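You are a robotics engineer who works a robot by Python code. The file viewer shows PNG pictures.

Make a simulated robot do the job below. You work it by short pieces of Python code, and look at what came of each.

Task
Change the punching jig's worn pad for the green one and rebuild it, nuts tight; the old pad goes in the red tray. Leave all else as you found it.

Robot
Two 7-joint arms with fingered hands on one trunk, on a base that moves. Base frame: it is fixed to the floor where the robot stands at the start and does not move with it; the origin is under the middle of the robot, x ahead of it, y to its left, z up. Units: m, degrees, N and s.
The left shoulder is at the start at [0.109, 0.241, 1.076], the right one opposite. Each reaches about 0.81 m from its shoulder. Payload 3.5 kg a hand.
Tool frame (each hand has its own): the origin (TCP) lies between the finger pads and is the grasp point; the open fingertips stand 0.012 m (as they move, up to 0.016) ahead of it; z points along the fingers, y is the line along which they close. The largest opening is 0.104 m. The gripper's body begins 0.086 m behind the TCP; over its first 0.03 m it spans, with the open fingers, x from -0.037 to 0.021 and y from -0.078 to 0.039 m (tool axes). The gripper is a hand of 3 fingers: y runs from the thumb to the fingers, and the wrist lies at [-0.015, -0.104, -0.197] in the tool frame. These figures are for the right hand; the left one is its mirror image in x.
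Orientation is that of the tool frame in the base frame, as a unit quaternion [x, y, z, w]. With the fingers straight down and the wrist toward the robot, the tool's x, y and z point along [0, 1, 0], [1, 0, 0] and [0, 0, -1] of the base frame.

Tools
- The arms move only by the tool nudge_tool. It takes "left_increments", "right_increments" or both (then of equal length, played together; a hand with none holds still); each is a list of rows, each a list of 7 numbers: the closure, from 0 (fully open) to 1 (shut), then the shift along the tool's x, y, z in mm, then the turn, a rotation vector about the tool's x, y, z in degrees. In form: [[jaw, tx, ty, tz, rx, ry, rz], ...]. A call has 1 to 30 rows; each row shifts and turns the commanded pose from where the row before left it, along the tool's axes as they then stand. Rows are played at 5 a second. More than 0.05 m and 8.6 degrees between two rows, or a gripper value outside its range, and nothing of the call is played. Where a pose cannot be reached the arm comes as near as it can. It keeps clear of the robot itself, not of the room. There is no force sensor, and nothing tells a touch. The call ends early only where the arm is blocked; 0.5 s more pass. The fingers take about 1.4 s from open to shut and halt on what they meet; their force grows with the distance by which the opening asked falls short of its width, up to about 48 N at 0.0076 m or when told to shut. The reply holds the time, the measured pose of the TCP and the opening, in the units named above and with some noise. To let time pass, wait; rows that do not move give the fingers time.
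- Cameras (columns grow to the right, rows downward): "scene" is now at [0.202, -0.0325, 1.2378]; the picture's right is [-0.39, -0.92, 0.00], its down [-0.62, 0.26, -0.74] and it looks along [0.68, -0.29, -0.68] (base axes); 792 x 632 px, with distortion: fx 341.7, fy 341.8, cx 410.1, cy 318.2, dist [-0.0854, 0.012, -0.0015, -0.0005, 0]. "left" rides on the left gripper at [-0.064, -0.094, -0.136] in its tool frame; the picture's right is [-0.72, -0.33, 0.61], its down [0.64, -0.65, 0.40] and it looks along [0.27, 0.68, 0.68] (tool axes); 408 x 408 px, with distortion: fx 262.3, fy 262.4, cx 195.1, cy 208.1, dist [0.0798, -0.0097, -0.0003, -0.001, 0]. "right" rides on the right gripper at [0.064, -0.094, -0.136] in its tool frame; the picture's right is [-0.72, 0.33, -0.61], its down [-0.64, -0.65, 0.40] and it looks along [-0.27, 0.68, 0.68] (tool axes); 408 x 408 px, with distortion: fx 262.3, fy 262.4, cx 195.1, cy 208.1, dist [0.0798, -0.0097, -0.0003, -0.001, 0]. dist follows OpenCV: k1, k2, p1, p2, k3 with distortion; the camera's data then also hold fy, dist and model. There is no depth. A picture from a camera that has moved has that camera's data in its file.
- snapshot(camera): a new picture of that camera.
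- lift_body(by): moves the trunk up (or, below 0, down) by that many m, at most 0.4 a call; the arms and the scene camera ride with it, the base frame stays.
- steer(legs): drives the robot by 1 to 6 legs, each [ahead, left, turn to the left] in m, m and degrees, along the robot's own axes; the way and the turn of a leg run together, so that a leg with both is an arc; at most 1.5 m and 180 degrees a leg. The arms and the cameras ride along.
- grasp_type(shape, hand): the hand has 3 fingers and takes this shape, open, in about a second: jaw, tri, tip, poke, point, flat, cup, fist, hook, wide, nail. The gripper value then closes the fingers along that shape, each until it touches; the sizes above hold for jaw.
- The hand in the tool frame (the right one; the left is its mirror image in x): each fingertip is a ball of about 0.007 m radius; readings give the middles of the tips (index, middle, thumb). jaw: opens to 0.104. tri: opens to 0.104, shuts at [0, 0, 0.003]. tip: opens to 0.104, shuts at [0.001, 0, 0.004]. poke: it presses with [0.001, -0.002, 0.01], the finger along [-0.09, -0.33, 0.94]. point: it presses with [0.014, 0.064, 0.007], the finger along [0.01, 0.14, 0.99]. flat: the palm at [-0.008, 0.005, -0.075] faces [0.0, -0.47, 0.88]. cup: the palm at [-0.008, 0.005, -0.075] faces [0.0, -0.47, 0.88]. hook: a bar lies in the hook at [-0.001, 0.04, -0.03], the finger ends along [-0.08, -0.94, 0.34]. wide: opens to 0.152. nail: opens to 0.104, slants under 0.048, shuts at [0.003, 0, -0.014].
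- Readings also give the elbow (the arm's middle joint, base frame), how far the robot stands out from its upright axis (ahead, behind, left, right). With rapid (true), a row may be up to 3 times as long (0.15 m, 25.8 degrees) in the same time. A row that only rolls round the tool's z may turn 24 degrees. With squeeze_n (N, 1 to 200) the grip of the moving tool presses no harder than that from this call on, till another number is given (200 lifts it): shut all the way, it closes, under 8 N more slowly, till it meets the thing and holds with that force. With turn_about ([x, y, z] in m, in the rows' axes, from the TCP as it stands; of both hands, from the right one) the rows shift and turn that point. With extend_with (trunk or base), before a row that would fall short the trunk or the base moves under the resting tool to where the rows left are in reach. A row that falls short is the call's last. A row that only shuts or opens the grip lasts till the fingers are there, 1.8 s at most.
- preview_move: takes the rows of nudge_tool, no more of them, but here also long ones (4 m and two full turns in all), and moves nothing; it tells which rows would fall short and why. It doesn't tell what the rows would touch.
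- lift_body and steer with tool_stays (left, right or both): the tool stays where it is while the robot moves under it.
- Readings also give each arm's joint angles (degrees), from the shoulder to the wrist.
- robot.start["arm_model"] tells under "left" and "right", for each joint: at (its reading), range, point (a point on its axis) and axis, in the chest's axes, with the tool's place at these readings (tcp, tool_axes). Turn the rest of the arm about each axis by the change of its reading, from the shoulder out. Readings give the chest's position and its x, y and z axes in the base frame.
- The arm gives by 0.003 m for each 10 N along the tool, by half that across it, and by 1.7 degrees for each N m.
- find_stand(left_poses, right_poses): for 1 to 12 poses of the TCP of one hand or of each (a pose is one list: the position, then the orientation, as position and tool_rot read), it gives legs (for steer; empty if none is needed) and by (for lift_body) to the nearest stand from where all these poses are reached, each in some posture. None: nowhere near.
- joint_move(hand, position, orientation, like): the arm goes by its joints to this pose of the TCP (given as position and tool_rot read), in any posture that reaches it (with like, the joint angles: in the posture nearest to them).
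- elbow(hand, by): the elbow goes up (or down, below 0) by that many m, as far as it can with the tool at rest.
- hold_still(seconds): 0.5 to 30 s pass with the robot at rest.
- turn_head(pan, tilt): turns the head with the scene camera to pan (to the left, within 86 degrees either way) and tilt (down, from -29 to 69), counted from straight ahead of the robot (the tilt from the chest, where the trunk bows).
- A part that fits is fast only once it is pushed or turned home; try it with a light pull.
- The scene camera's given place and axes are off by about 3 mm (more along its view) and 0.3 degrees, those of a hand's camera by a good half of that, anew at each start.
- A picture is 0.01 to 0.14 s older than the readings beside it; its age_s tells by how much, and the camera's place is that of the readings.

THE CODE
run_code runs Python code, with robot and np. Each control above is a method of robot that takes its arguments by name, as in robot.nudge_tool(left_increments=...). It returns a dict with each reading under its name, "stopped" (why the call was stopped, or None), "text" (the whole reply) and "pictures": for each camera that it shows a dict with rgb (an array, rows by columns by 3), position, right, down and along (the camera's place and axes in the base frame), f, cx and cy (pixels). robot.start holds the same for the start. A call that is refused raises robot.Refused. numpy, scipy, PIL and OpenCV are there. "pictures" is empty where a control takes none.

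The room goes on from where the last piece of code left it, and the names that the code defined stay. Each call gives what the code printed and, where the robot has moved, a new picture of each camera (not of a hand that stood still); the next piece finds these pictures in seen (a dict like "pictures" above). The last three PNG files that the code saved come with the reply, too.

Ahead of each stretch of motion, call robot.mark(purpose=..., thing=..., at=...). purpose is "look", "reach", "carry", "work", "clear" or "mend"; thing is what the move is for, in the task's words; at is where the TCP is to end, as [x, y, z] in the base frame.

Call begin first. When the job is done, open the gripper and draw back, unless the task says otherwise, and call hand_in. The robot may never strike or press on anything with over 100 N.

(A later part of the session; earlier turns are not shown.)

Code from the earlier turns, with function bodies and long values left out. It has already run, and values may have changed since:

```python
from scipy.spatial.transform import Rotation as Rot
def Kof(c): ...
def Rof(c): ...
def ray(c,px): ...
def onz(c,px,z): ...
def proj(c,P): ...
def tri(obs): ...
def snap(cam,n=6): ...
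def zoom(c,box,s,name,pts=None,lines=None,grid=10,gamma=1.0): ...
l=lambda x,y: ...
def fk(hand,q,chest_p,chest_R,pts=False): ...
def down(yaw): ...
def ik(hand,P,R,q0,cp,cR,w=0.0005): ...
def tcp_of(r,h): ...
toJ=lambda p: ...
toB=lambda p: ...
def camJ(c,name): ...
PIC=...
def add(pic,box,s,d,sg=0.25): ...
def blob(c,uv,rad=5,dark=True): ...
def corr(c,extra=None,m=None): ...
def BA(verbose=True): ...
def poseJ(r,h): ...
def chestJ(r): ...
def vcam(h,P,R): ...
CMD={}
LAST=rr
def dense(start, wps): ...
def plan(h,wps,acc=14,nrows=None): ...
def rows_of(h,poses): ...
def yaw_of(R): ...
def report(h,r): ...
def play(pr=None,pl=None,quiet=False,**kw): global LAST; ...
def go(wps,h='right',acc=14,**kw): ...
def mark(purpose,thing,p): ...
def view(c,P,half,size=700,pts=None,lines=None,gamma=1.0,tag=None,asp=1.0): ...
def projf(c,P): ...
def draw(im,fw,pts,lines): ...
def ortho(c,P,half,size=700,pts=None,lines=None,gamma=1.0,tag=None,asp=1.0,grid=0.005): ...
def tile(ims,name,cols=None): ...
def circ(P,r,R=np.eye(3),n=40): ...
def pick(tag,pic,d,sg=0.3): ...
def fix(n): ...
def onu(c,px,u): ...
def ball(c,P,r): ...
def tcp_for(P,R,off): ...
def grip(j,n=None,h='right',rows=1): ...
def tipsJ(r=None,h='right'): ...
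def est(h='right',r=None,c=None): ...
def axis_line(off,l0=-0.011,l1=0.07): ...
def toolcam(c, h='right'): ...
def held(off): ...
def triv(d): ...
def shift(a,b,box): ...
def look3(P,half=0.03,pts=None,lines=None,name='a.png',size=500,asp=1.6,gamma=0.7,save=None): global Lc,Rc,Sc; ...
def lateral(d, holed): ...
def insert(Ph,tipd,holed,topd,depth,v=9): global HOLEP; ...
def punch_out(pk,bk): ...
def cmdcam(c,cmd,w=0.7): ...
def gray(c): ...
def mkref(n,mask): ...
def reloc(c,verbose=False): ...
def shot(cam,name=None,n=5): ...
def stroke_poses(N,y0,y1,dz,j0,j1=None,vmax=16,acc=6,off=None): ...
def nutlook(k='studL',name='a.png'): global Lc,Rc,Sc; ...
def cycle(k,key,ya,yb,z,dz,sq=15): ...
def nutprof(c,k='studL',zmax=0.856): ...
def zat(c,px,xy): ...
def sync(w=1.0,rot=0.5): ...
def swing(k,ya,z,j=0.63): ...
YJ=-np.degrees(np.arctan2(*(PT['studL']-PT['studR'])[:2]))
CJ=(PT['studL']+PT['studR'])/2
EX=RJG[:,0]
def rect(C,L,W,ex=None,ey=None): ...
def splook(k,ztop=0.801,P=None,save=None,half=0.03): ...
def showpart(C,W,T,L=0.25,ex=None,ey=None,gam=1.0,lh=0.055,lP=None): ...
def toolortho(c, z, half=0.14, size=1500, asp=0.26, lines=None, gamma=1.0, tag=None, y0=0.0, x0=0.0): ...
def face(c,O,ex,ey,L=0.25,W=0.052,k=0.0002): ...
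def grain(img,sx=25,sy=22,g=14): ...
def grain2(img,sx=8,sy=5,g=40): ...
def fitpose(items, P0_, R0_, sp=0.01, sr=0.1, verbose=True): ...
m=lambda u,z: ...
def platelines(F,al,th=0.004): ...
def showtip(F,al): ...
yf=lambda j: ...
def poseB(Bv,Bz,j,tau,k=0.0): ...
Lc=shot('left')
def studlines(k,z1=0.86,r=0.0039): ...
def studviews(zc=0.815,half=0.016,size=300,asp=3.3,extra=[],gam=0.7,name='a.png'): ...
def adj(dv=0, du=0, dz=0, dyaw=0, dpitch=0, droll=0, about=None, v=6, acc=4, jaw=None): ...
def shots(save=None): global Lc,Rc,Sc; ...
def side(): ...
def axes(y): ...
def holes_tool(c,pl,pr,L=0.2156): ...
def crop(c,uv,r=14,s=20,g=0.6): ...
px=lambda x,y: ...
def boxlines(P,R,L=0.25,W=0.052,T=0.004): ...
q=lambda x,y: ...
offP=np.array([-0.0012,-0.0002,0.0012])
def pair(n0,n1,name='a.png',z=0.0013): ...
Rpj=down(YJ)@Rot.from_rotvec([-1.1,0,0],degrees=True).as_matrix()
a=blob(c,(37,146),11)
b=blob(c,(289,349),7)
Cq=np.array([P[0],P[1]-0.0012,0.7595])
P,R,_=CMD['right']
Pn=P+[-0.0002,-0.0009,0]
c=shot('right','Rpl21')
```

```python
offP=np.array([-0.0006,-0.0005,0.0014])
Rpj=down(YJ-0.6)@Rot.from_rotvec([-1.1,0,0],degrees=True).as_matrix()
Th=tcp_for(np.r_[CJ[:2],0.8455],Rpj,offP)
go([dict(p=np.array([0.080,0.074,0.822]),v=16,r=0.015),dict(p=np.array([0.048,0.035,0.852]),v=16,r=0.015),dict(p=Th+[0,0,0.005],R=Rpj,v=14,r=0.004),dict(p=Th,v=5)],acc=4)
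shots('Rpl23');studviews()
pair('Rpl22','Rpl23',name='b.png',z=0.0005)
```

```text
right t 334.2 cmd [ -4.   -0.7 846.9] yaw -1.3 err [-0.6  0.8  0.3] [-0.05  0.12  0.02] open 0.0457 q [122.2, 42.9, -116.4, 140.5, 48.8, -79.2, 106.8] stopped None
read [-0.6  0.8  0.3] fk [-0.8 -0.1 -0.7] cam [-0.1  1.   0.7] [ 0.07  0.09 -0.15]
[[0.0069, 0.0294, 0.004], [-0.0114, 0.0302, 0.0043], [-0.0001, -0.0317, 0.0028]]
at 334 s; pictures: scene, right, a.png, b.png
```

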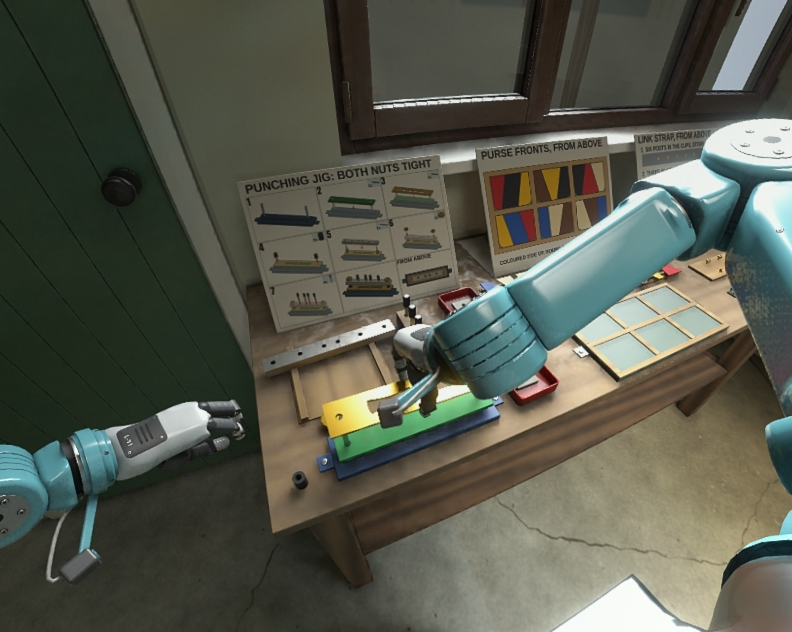

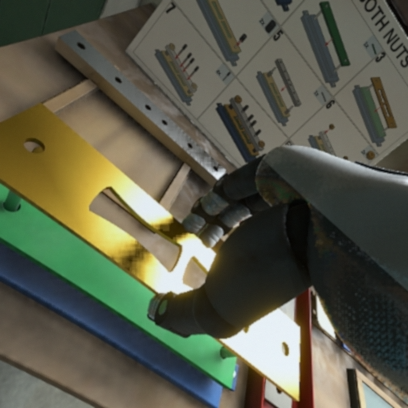

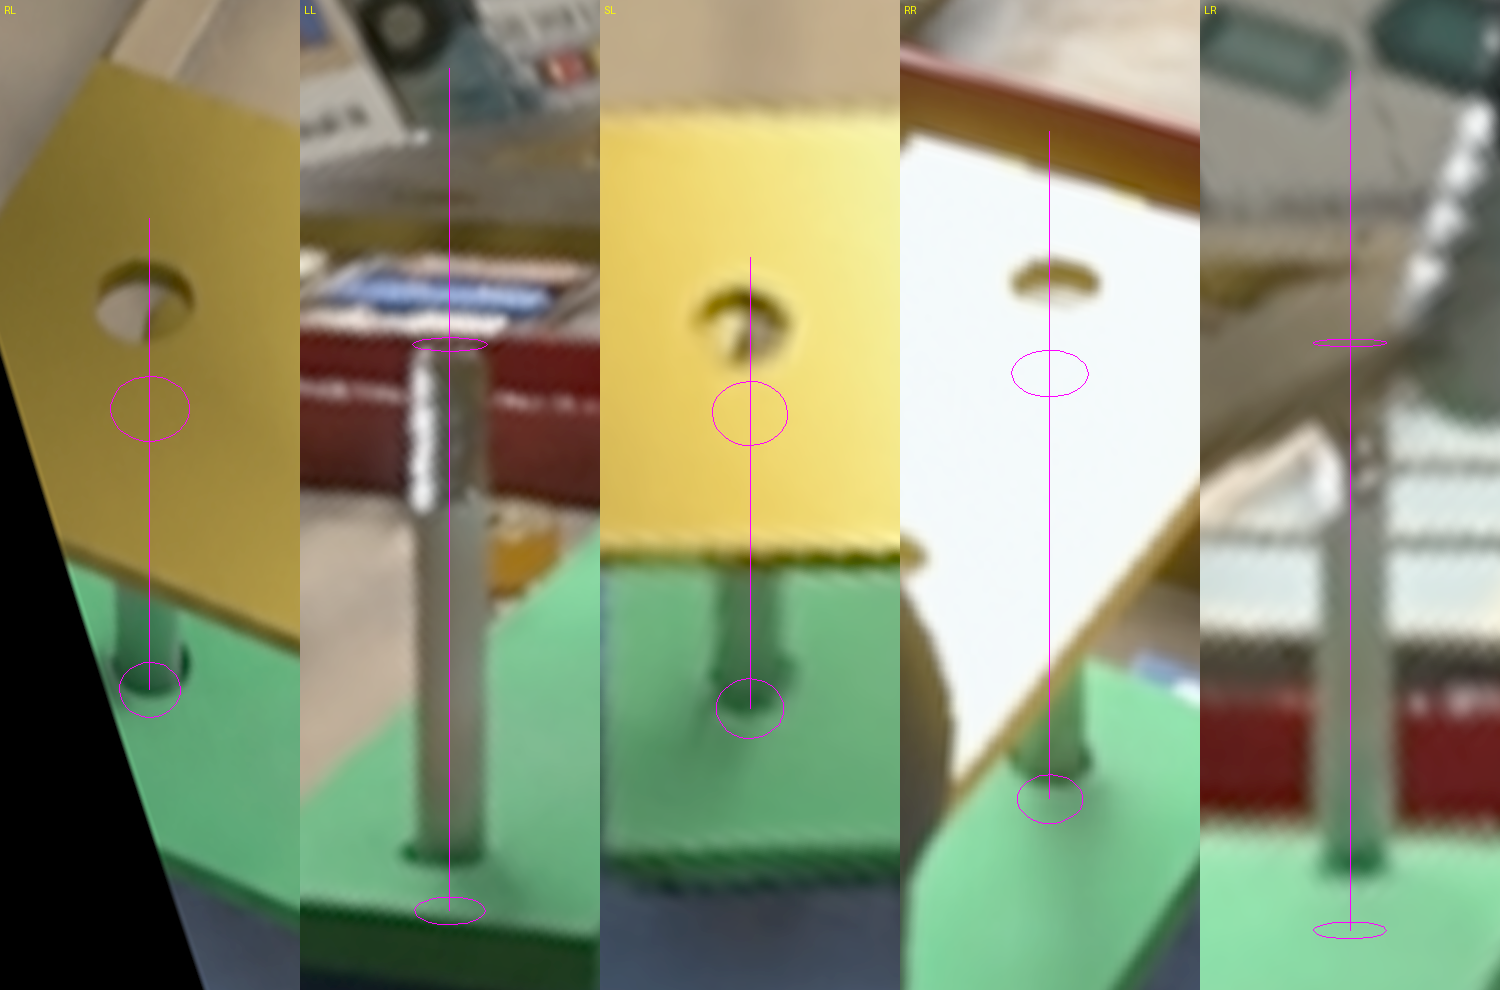

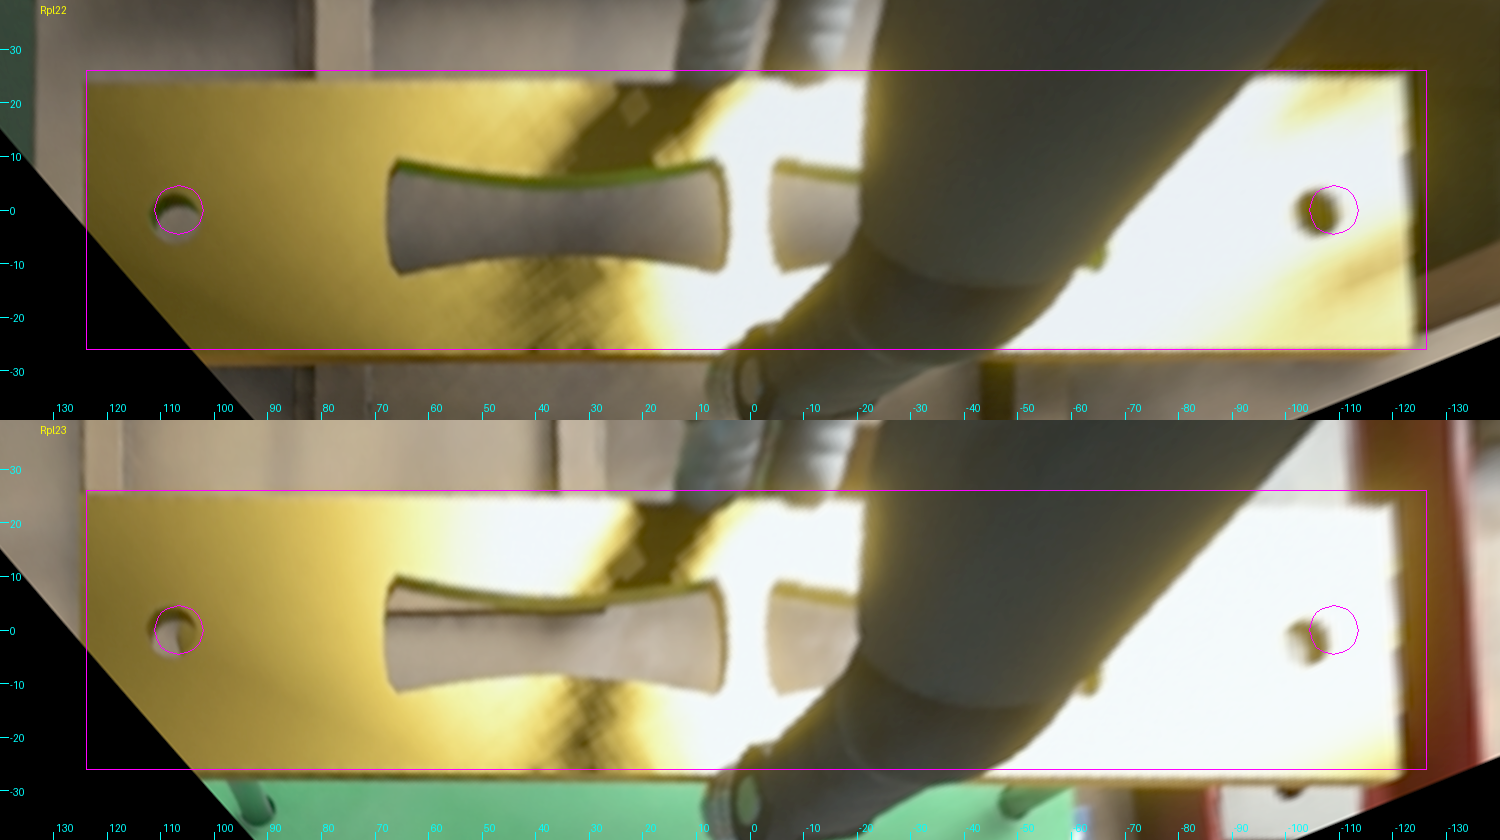

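```python
Cq=np.r_[CJ[:2],0.8455]
ln=[rect(Cq,0.25,0.052),rect(Cq-[0,0,0.004],0.25,0.052),circ(Cq+0.1078*EX,0.0045),circ(Cq-0.1078*EX,0.0045)]+studlines('studL')+studlines('studR')
Lc=shot('left',None,12)
tile([view(Lc,Cq+[0,0.085,-0.004],0.045,1500,lines=l,asp=0.35,gamma=0.6,tag='L') for l in(None,ln)],'a.png',1)
```

```text
at 334 s; pictures: a.png
```

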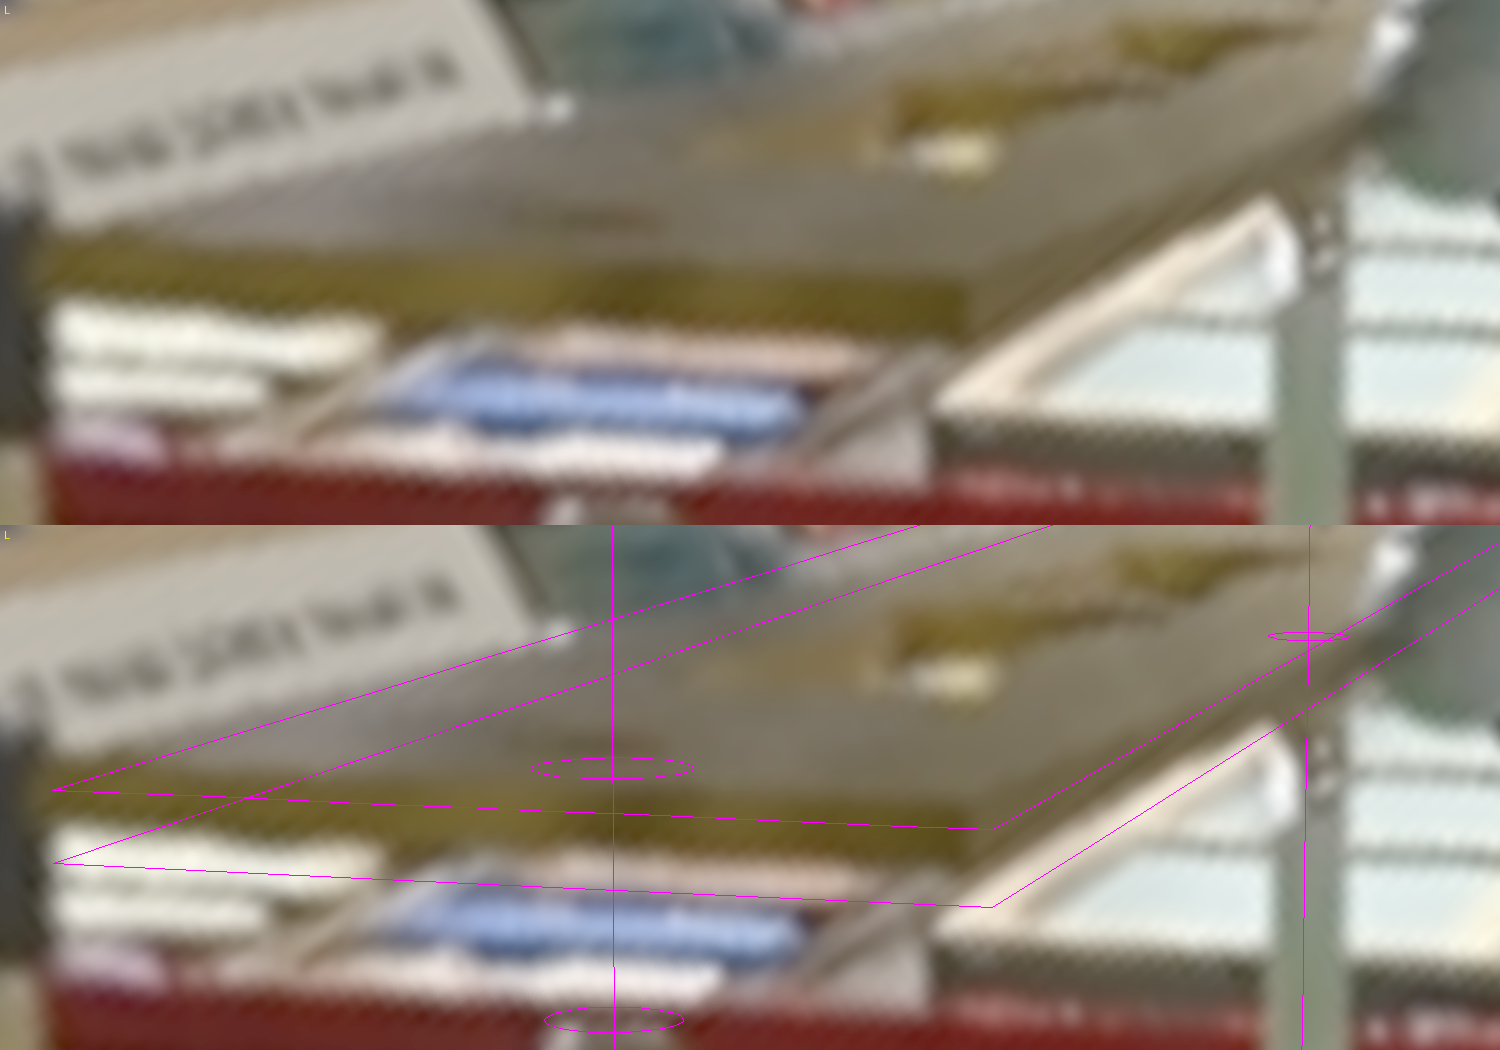

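```python
adj(-0.25,-0.8,-7,0.57,dpitch=-0.8)
shots('Rpl24');studviews()
Cq=np.r_[CJ[:2],0.8385]
ln=[rect(Cq,0.25,0.052),rect(Cq-[0,0,0.004],0.25,0.052),circ(Cq+0.1078*EX,0.0045),circ(Cq-0.1078*EX,0.0045)]+studlines('studL')+studlines('studR')
tile([view(Lc,Cq+[0,0.085,-0.004],0.045,1500,lines=l,asp=0.35,gamma=0.6,tag='L') for l in(None,ln)],'b.png',1)
```

```text
right t 335.1 cmd [ -4.3  -1.5 839.9] yaw -0.7 err [-0.4  0.7 -0.3] [ 0.23  0.4  -0.15] open 0.0457 q [121.2, 42.6, -117.0, 140.2, 47.6, -79.1, 106.5] stopped None
read [-0.4  0.7 -0.3] fk [-0.8  0.2 -0.8] cam [0.3 0.9 1.4] [ 0.38  0.32 -0.19]
[[0.0069, 0.0294, 0.004], [-0.0114, 0.0302, 0.0043], [-0.0001, -0.0317, 0.0028]]
at 335 s; pictures: scene, right, a.png, b.png
```

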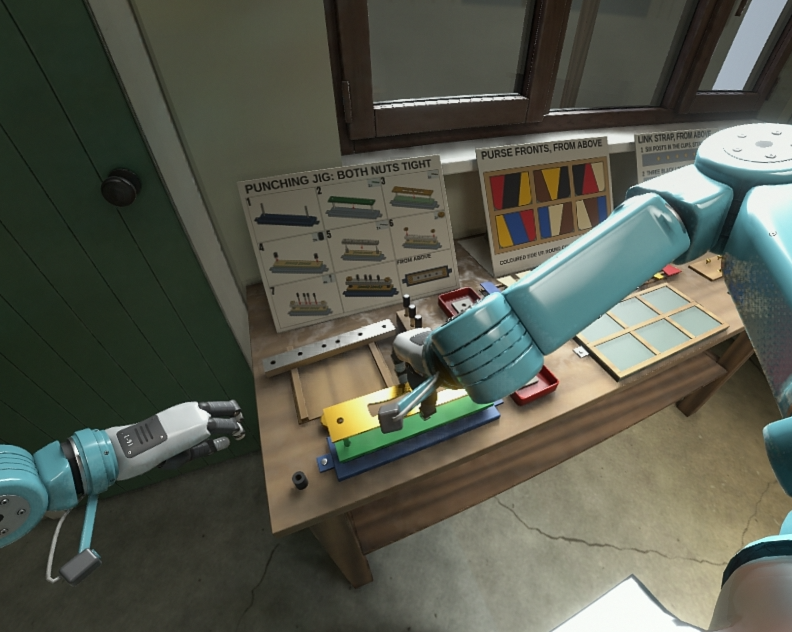

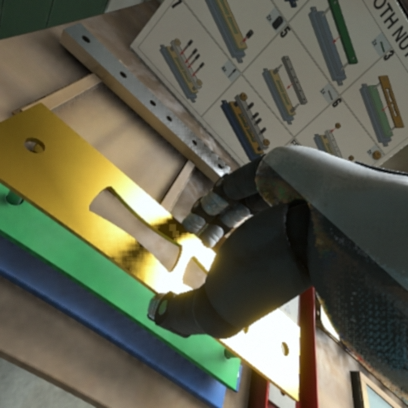

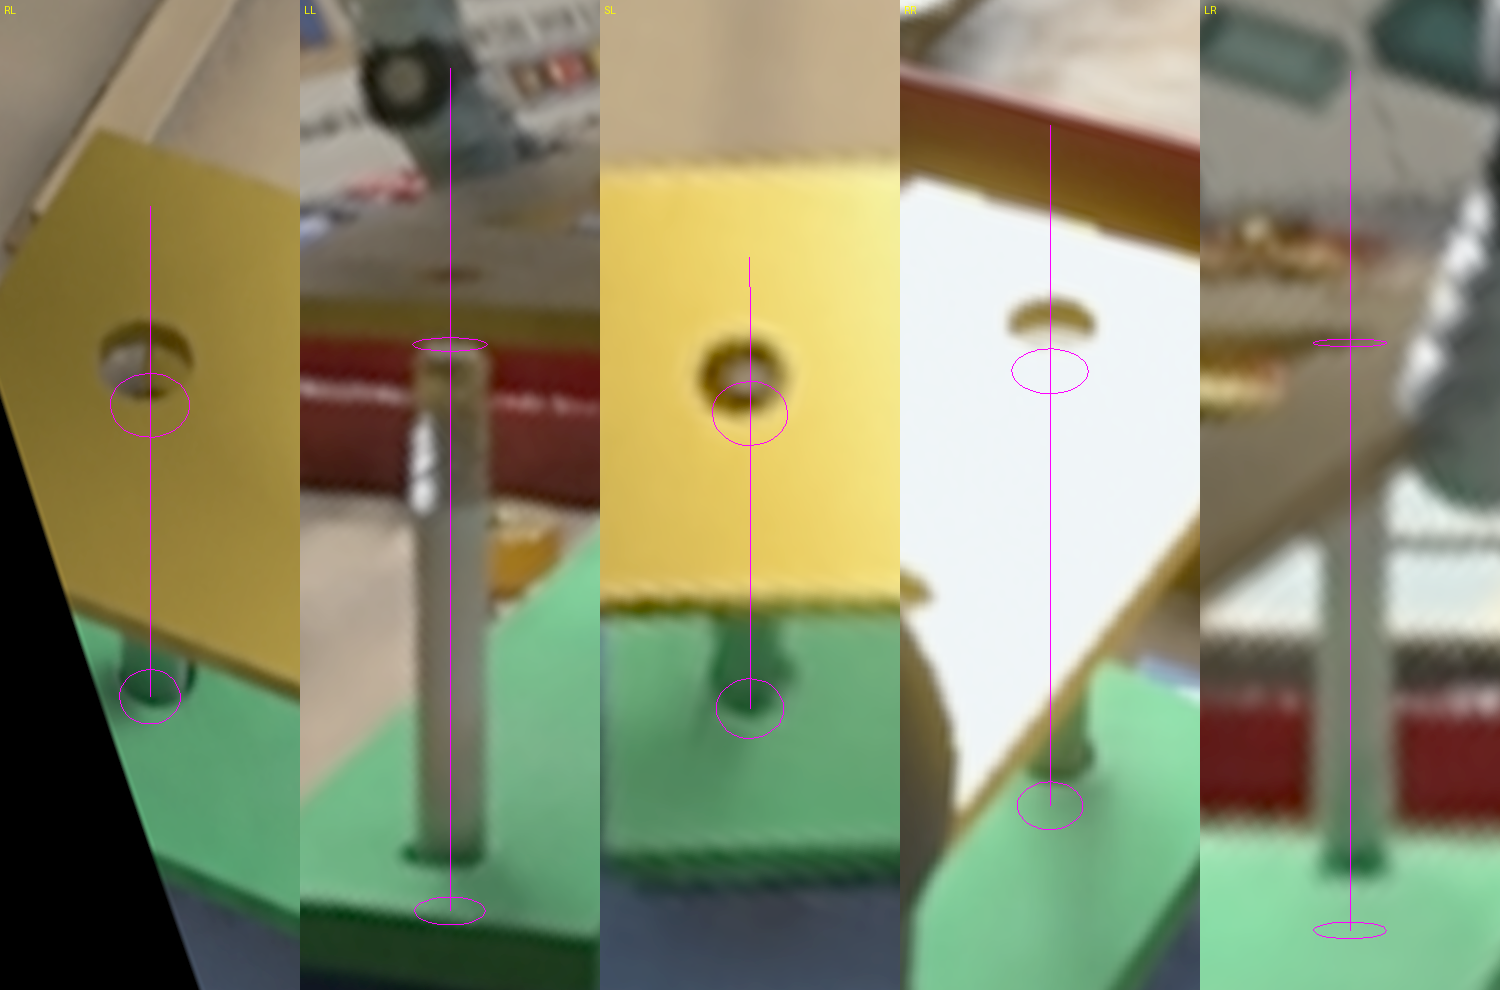

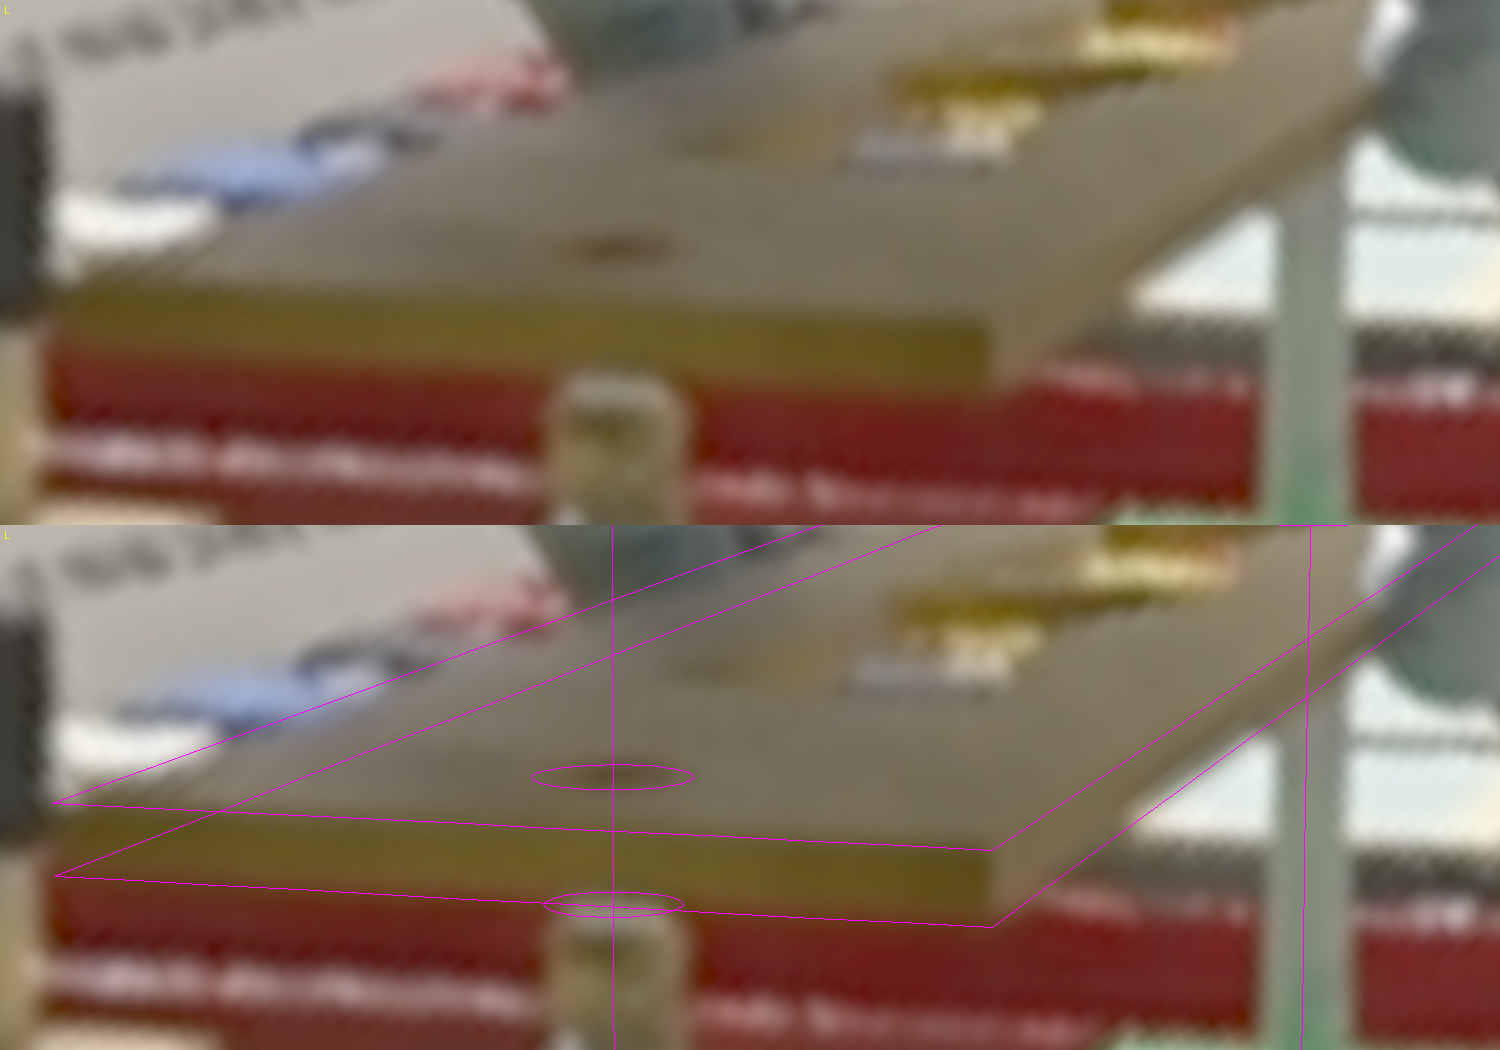

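```python
P,R,j=CMD['right']
Q=Rot.from_rotvec([0,0,-0.08],degrees=True).as_matrix()@R
play([(P+[-0.0001,-0.0007,-0.001],Q,j),(P+[-0.0001,-0.0007,-0.002],Q,j),(P+[-0.0001,-0.0007,-0.0035],Q,j),(P+[-0.0001,-0.0007,-0.0055],Q,j),(P+[-0.0001,-0.0007,-0.008],Q,j),(P+[-0.0001,-0.0007,-0.010],Q,j)])
shots('Rpl25');studviews()
pair('Rpl24','Rpl25',name='b.png',z=0.0005)
```

```text
right t 336.6 cmd [ -4.4  -2.2 829.9] yaw -0.8 err [ 0.7 -0.1 -0.7] [ 0.23  0.4  -0.07] open 0.0457 q [119.6, 42.6, -117.8, 139.9, 45.4, -78.9, 107.0] stopped None
read [ 0.7 -0.1 -0.7] fk [-0.7  0.2 -0.5] cam [ 0.3 -0.   1.5] [ 0.35  0.26 -0.12]
[[0.0069, 0.0294, 0.004], [-0.0114, 0.0302, 0.0043], [-0.0001, -0.0317, 0.0028]]
at 337 s; pictures: scene, right, a.png, b.png
```

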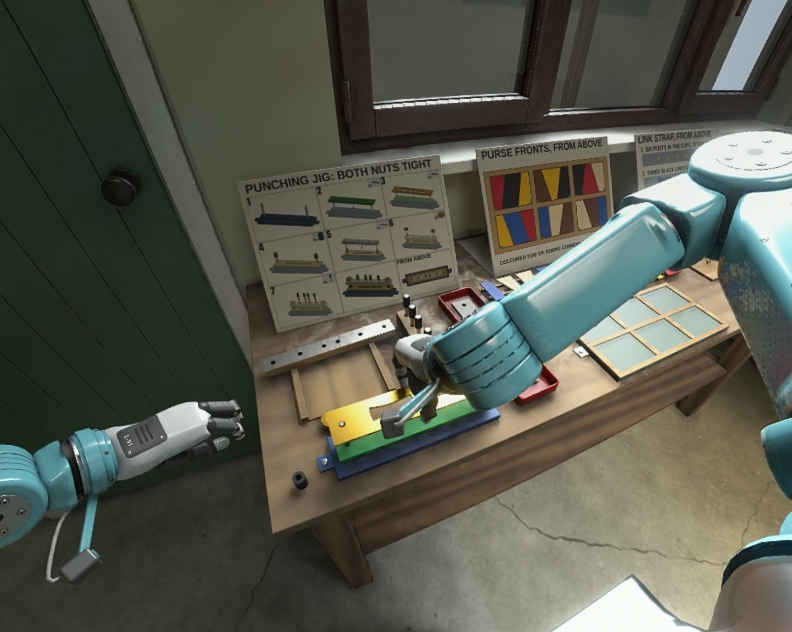

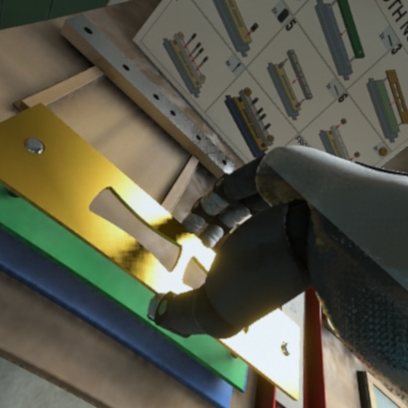

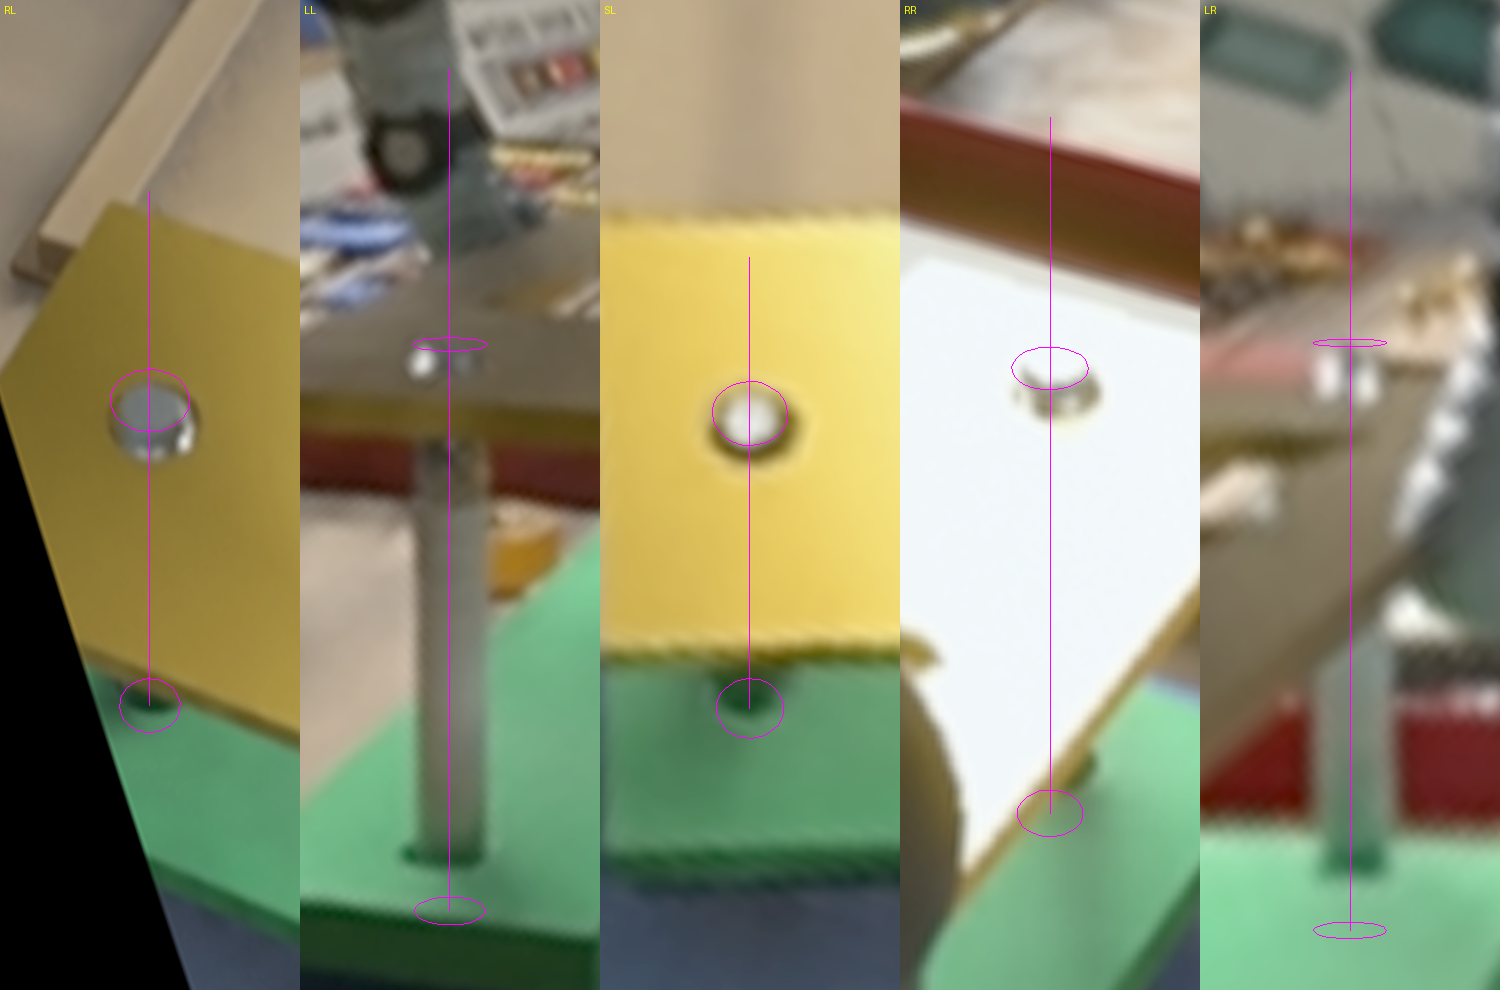

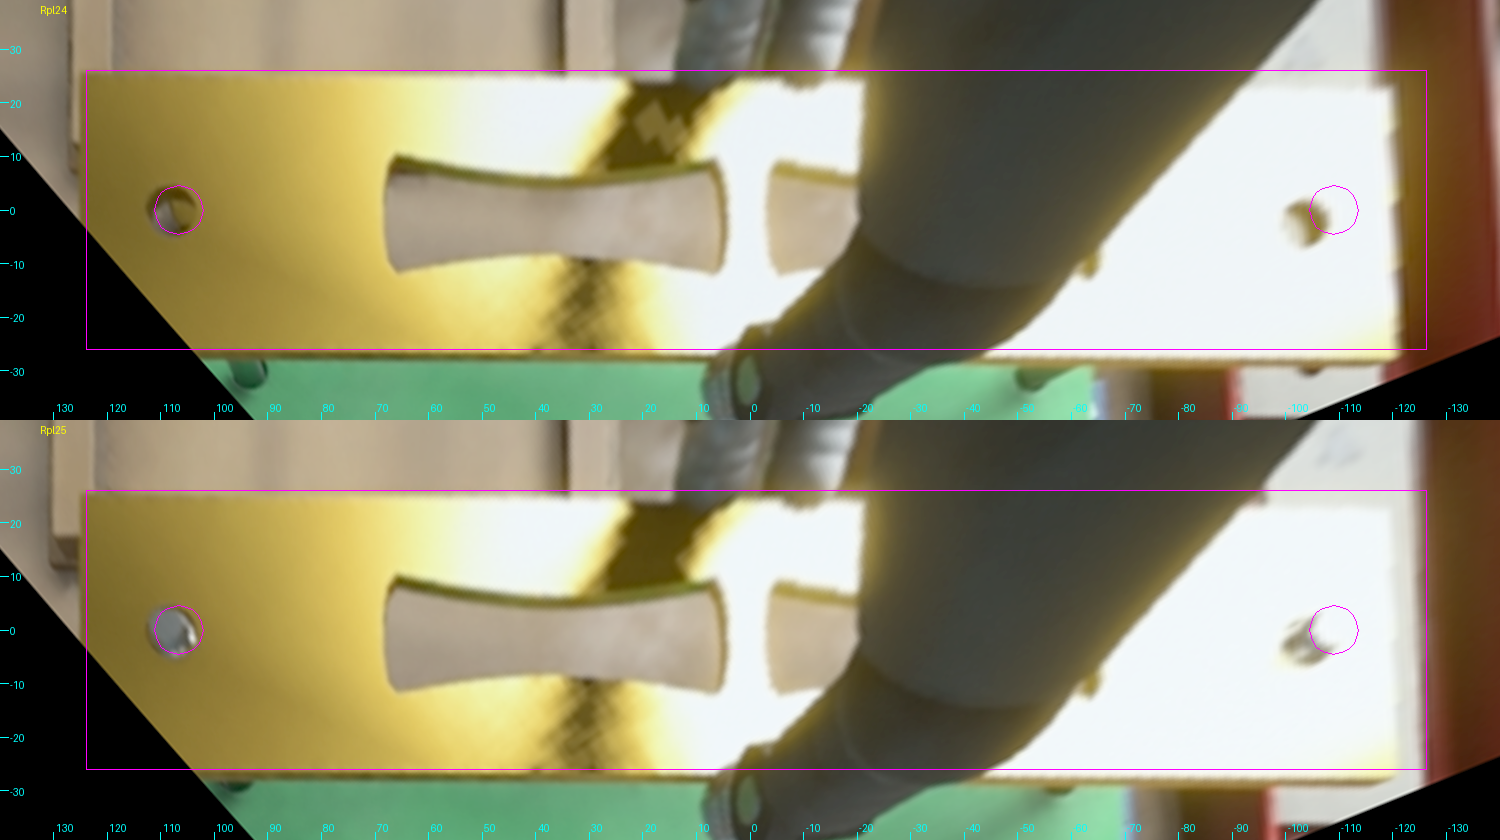

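```python
adj(0,0.2,-20,0,v=5)
shots('Rpl26');studviews(zc=0.805)
pair('Rpl25','Rpl26',name='b.png',z=0.0005)
```

```text
right t 338.0 cmd [ -4.4  -2.  809.9] yaw -0.8 err [ 0.  -0.8 -0.6] [ 0.25  0.23 -0.06] open 0.0457 q [117.2, 41.6, -120.5, 138.8, 41.0, -78.1, 108.9] stopped None
read [ 0.  -0.8 -0.6] fk [-0.  -0.9 -0.7] cam [ 0.8 -0.3  1.8] [0.37 0.29 0.04]
[[0.0069, 0.0294, 0.004], [-0.0114, 0.0302, 0.0043], [0.0012, -0.0324, 0.0031]]
at 338 s; pictures: scene, right, a.png, b.png
```

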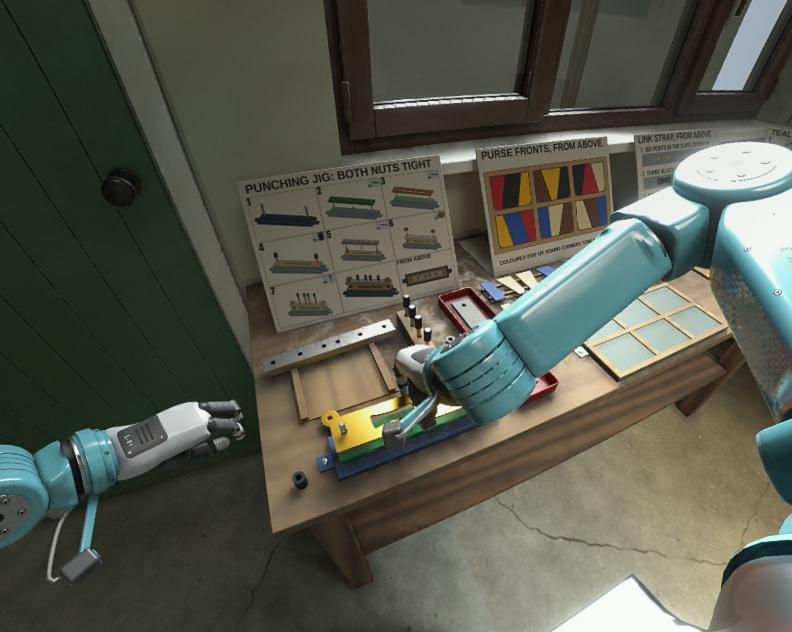

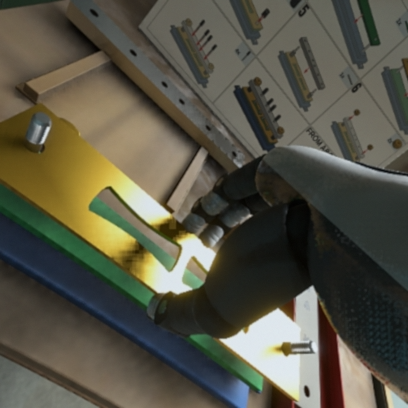

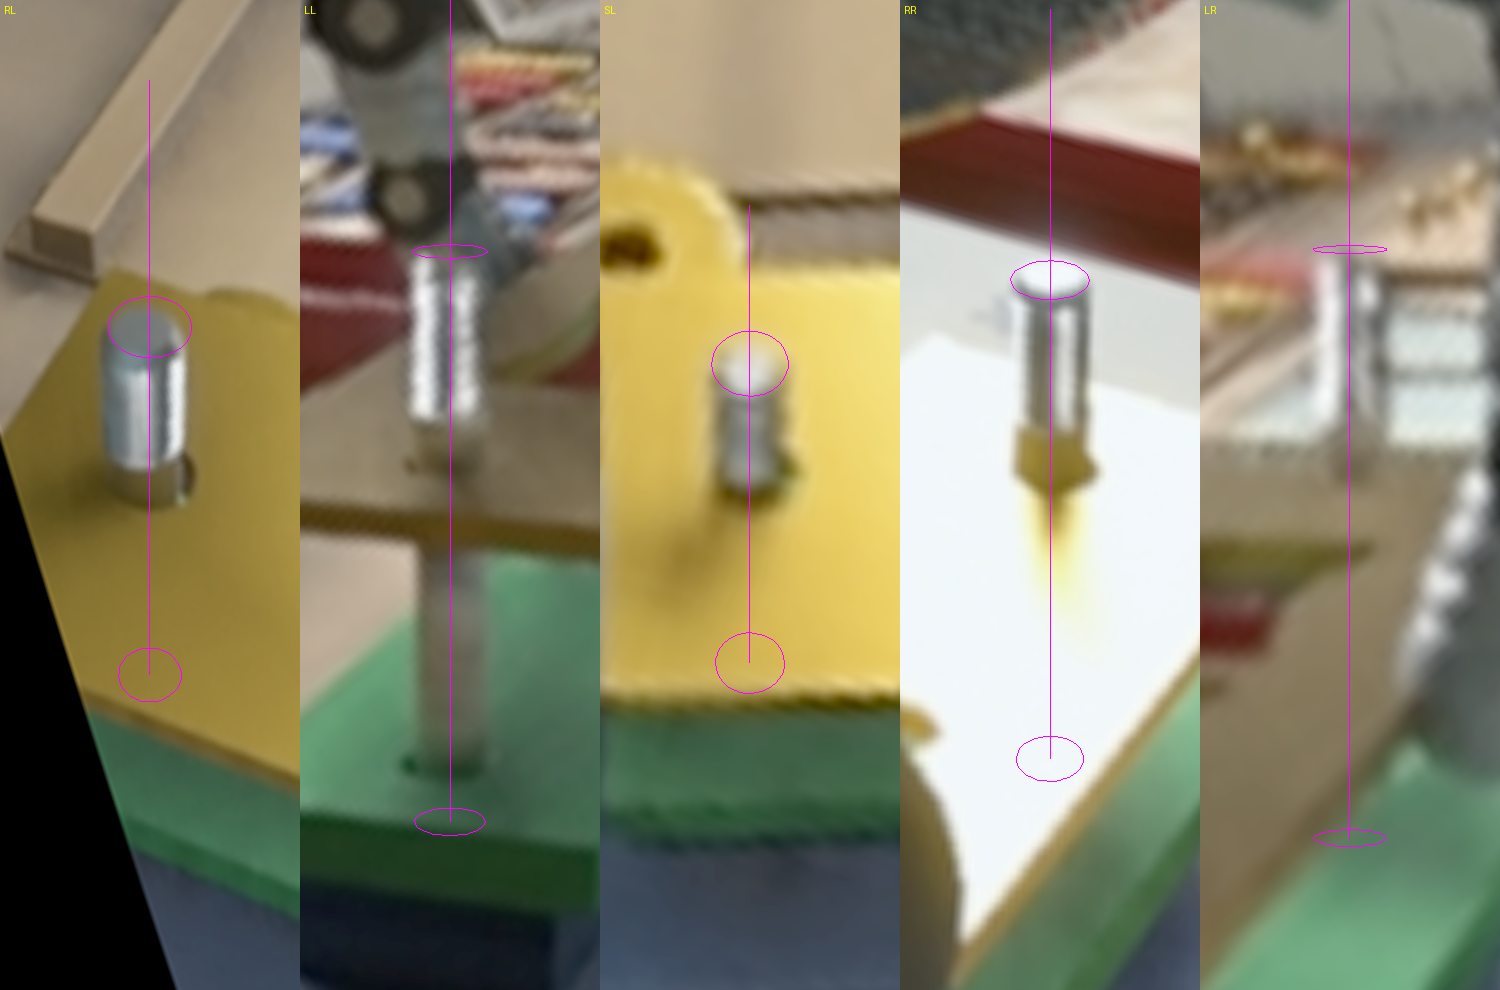

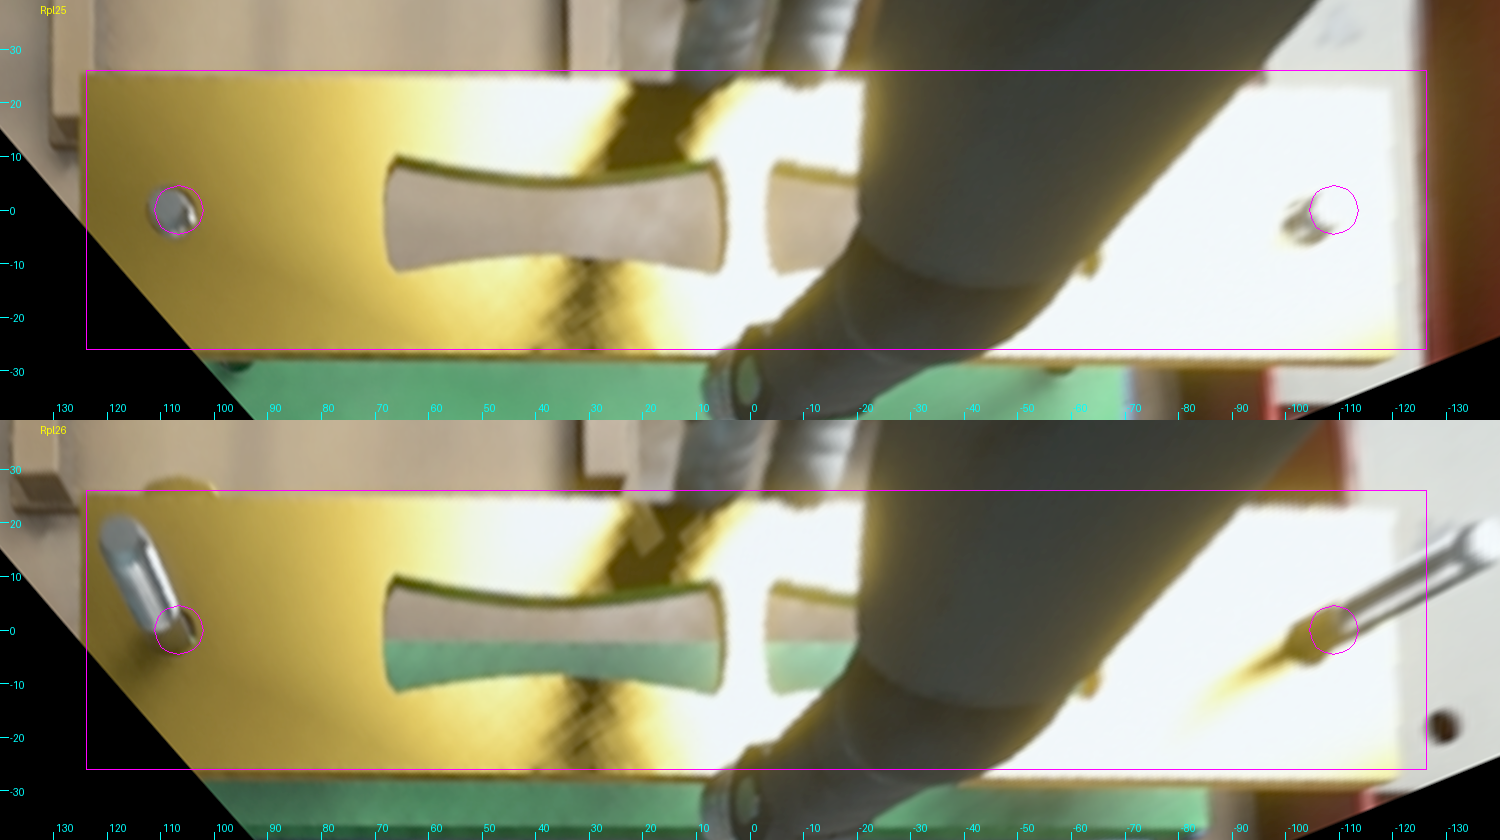

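```python
adj(0,0.6,-17,0,v=5)
shots('Rpl27');studviews(zc=0.795)
pair('Rpl26','Rpl27',name='b.png',z=0.0005)
```

```text
right t 339.3 cmd [ -4.4  -1.4 792.9] yaw -0.8 err [-0.1 -0.4 -0.2] [ 0.23  0.4  -0.07] open 0.0457 q [114.2, 40.9, -121.5, 137.8, 37.6, -78.1, 110.0] stopped None
read [-0.1 -0.4 -0.2] fk [-1.3 -0.4 -1. ] cam [0.8 0.  0.1] [0.29 0.26 0.04]
[[0.0069, 0.0294, 0.004], [-0.0114, 0.0302, 0.0043], [0.0003, -0.0319, 0.0028]]
at 339 s; pictures: scene, right, a.png, b.png
```

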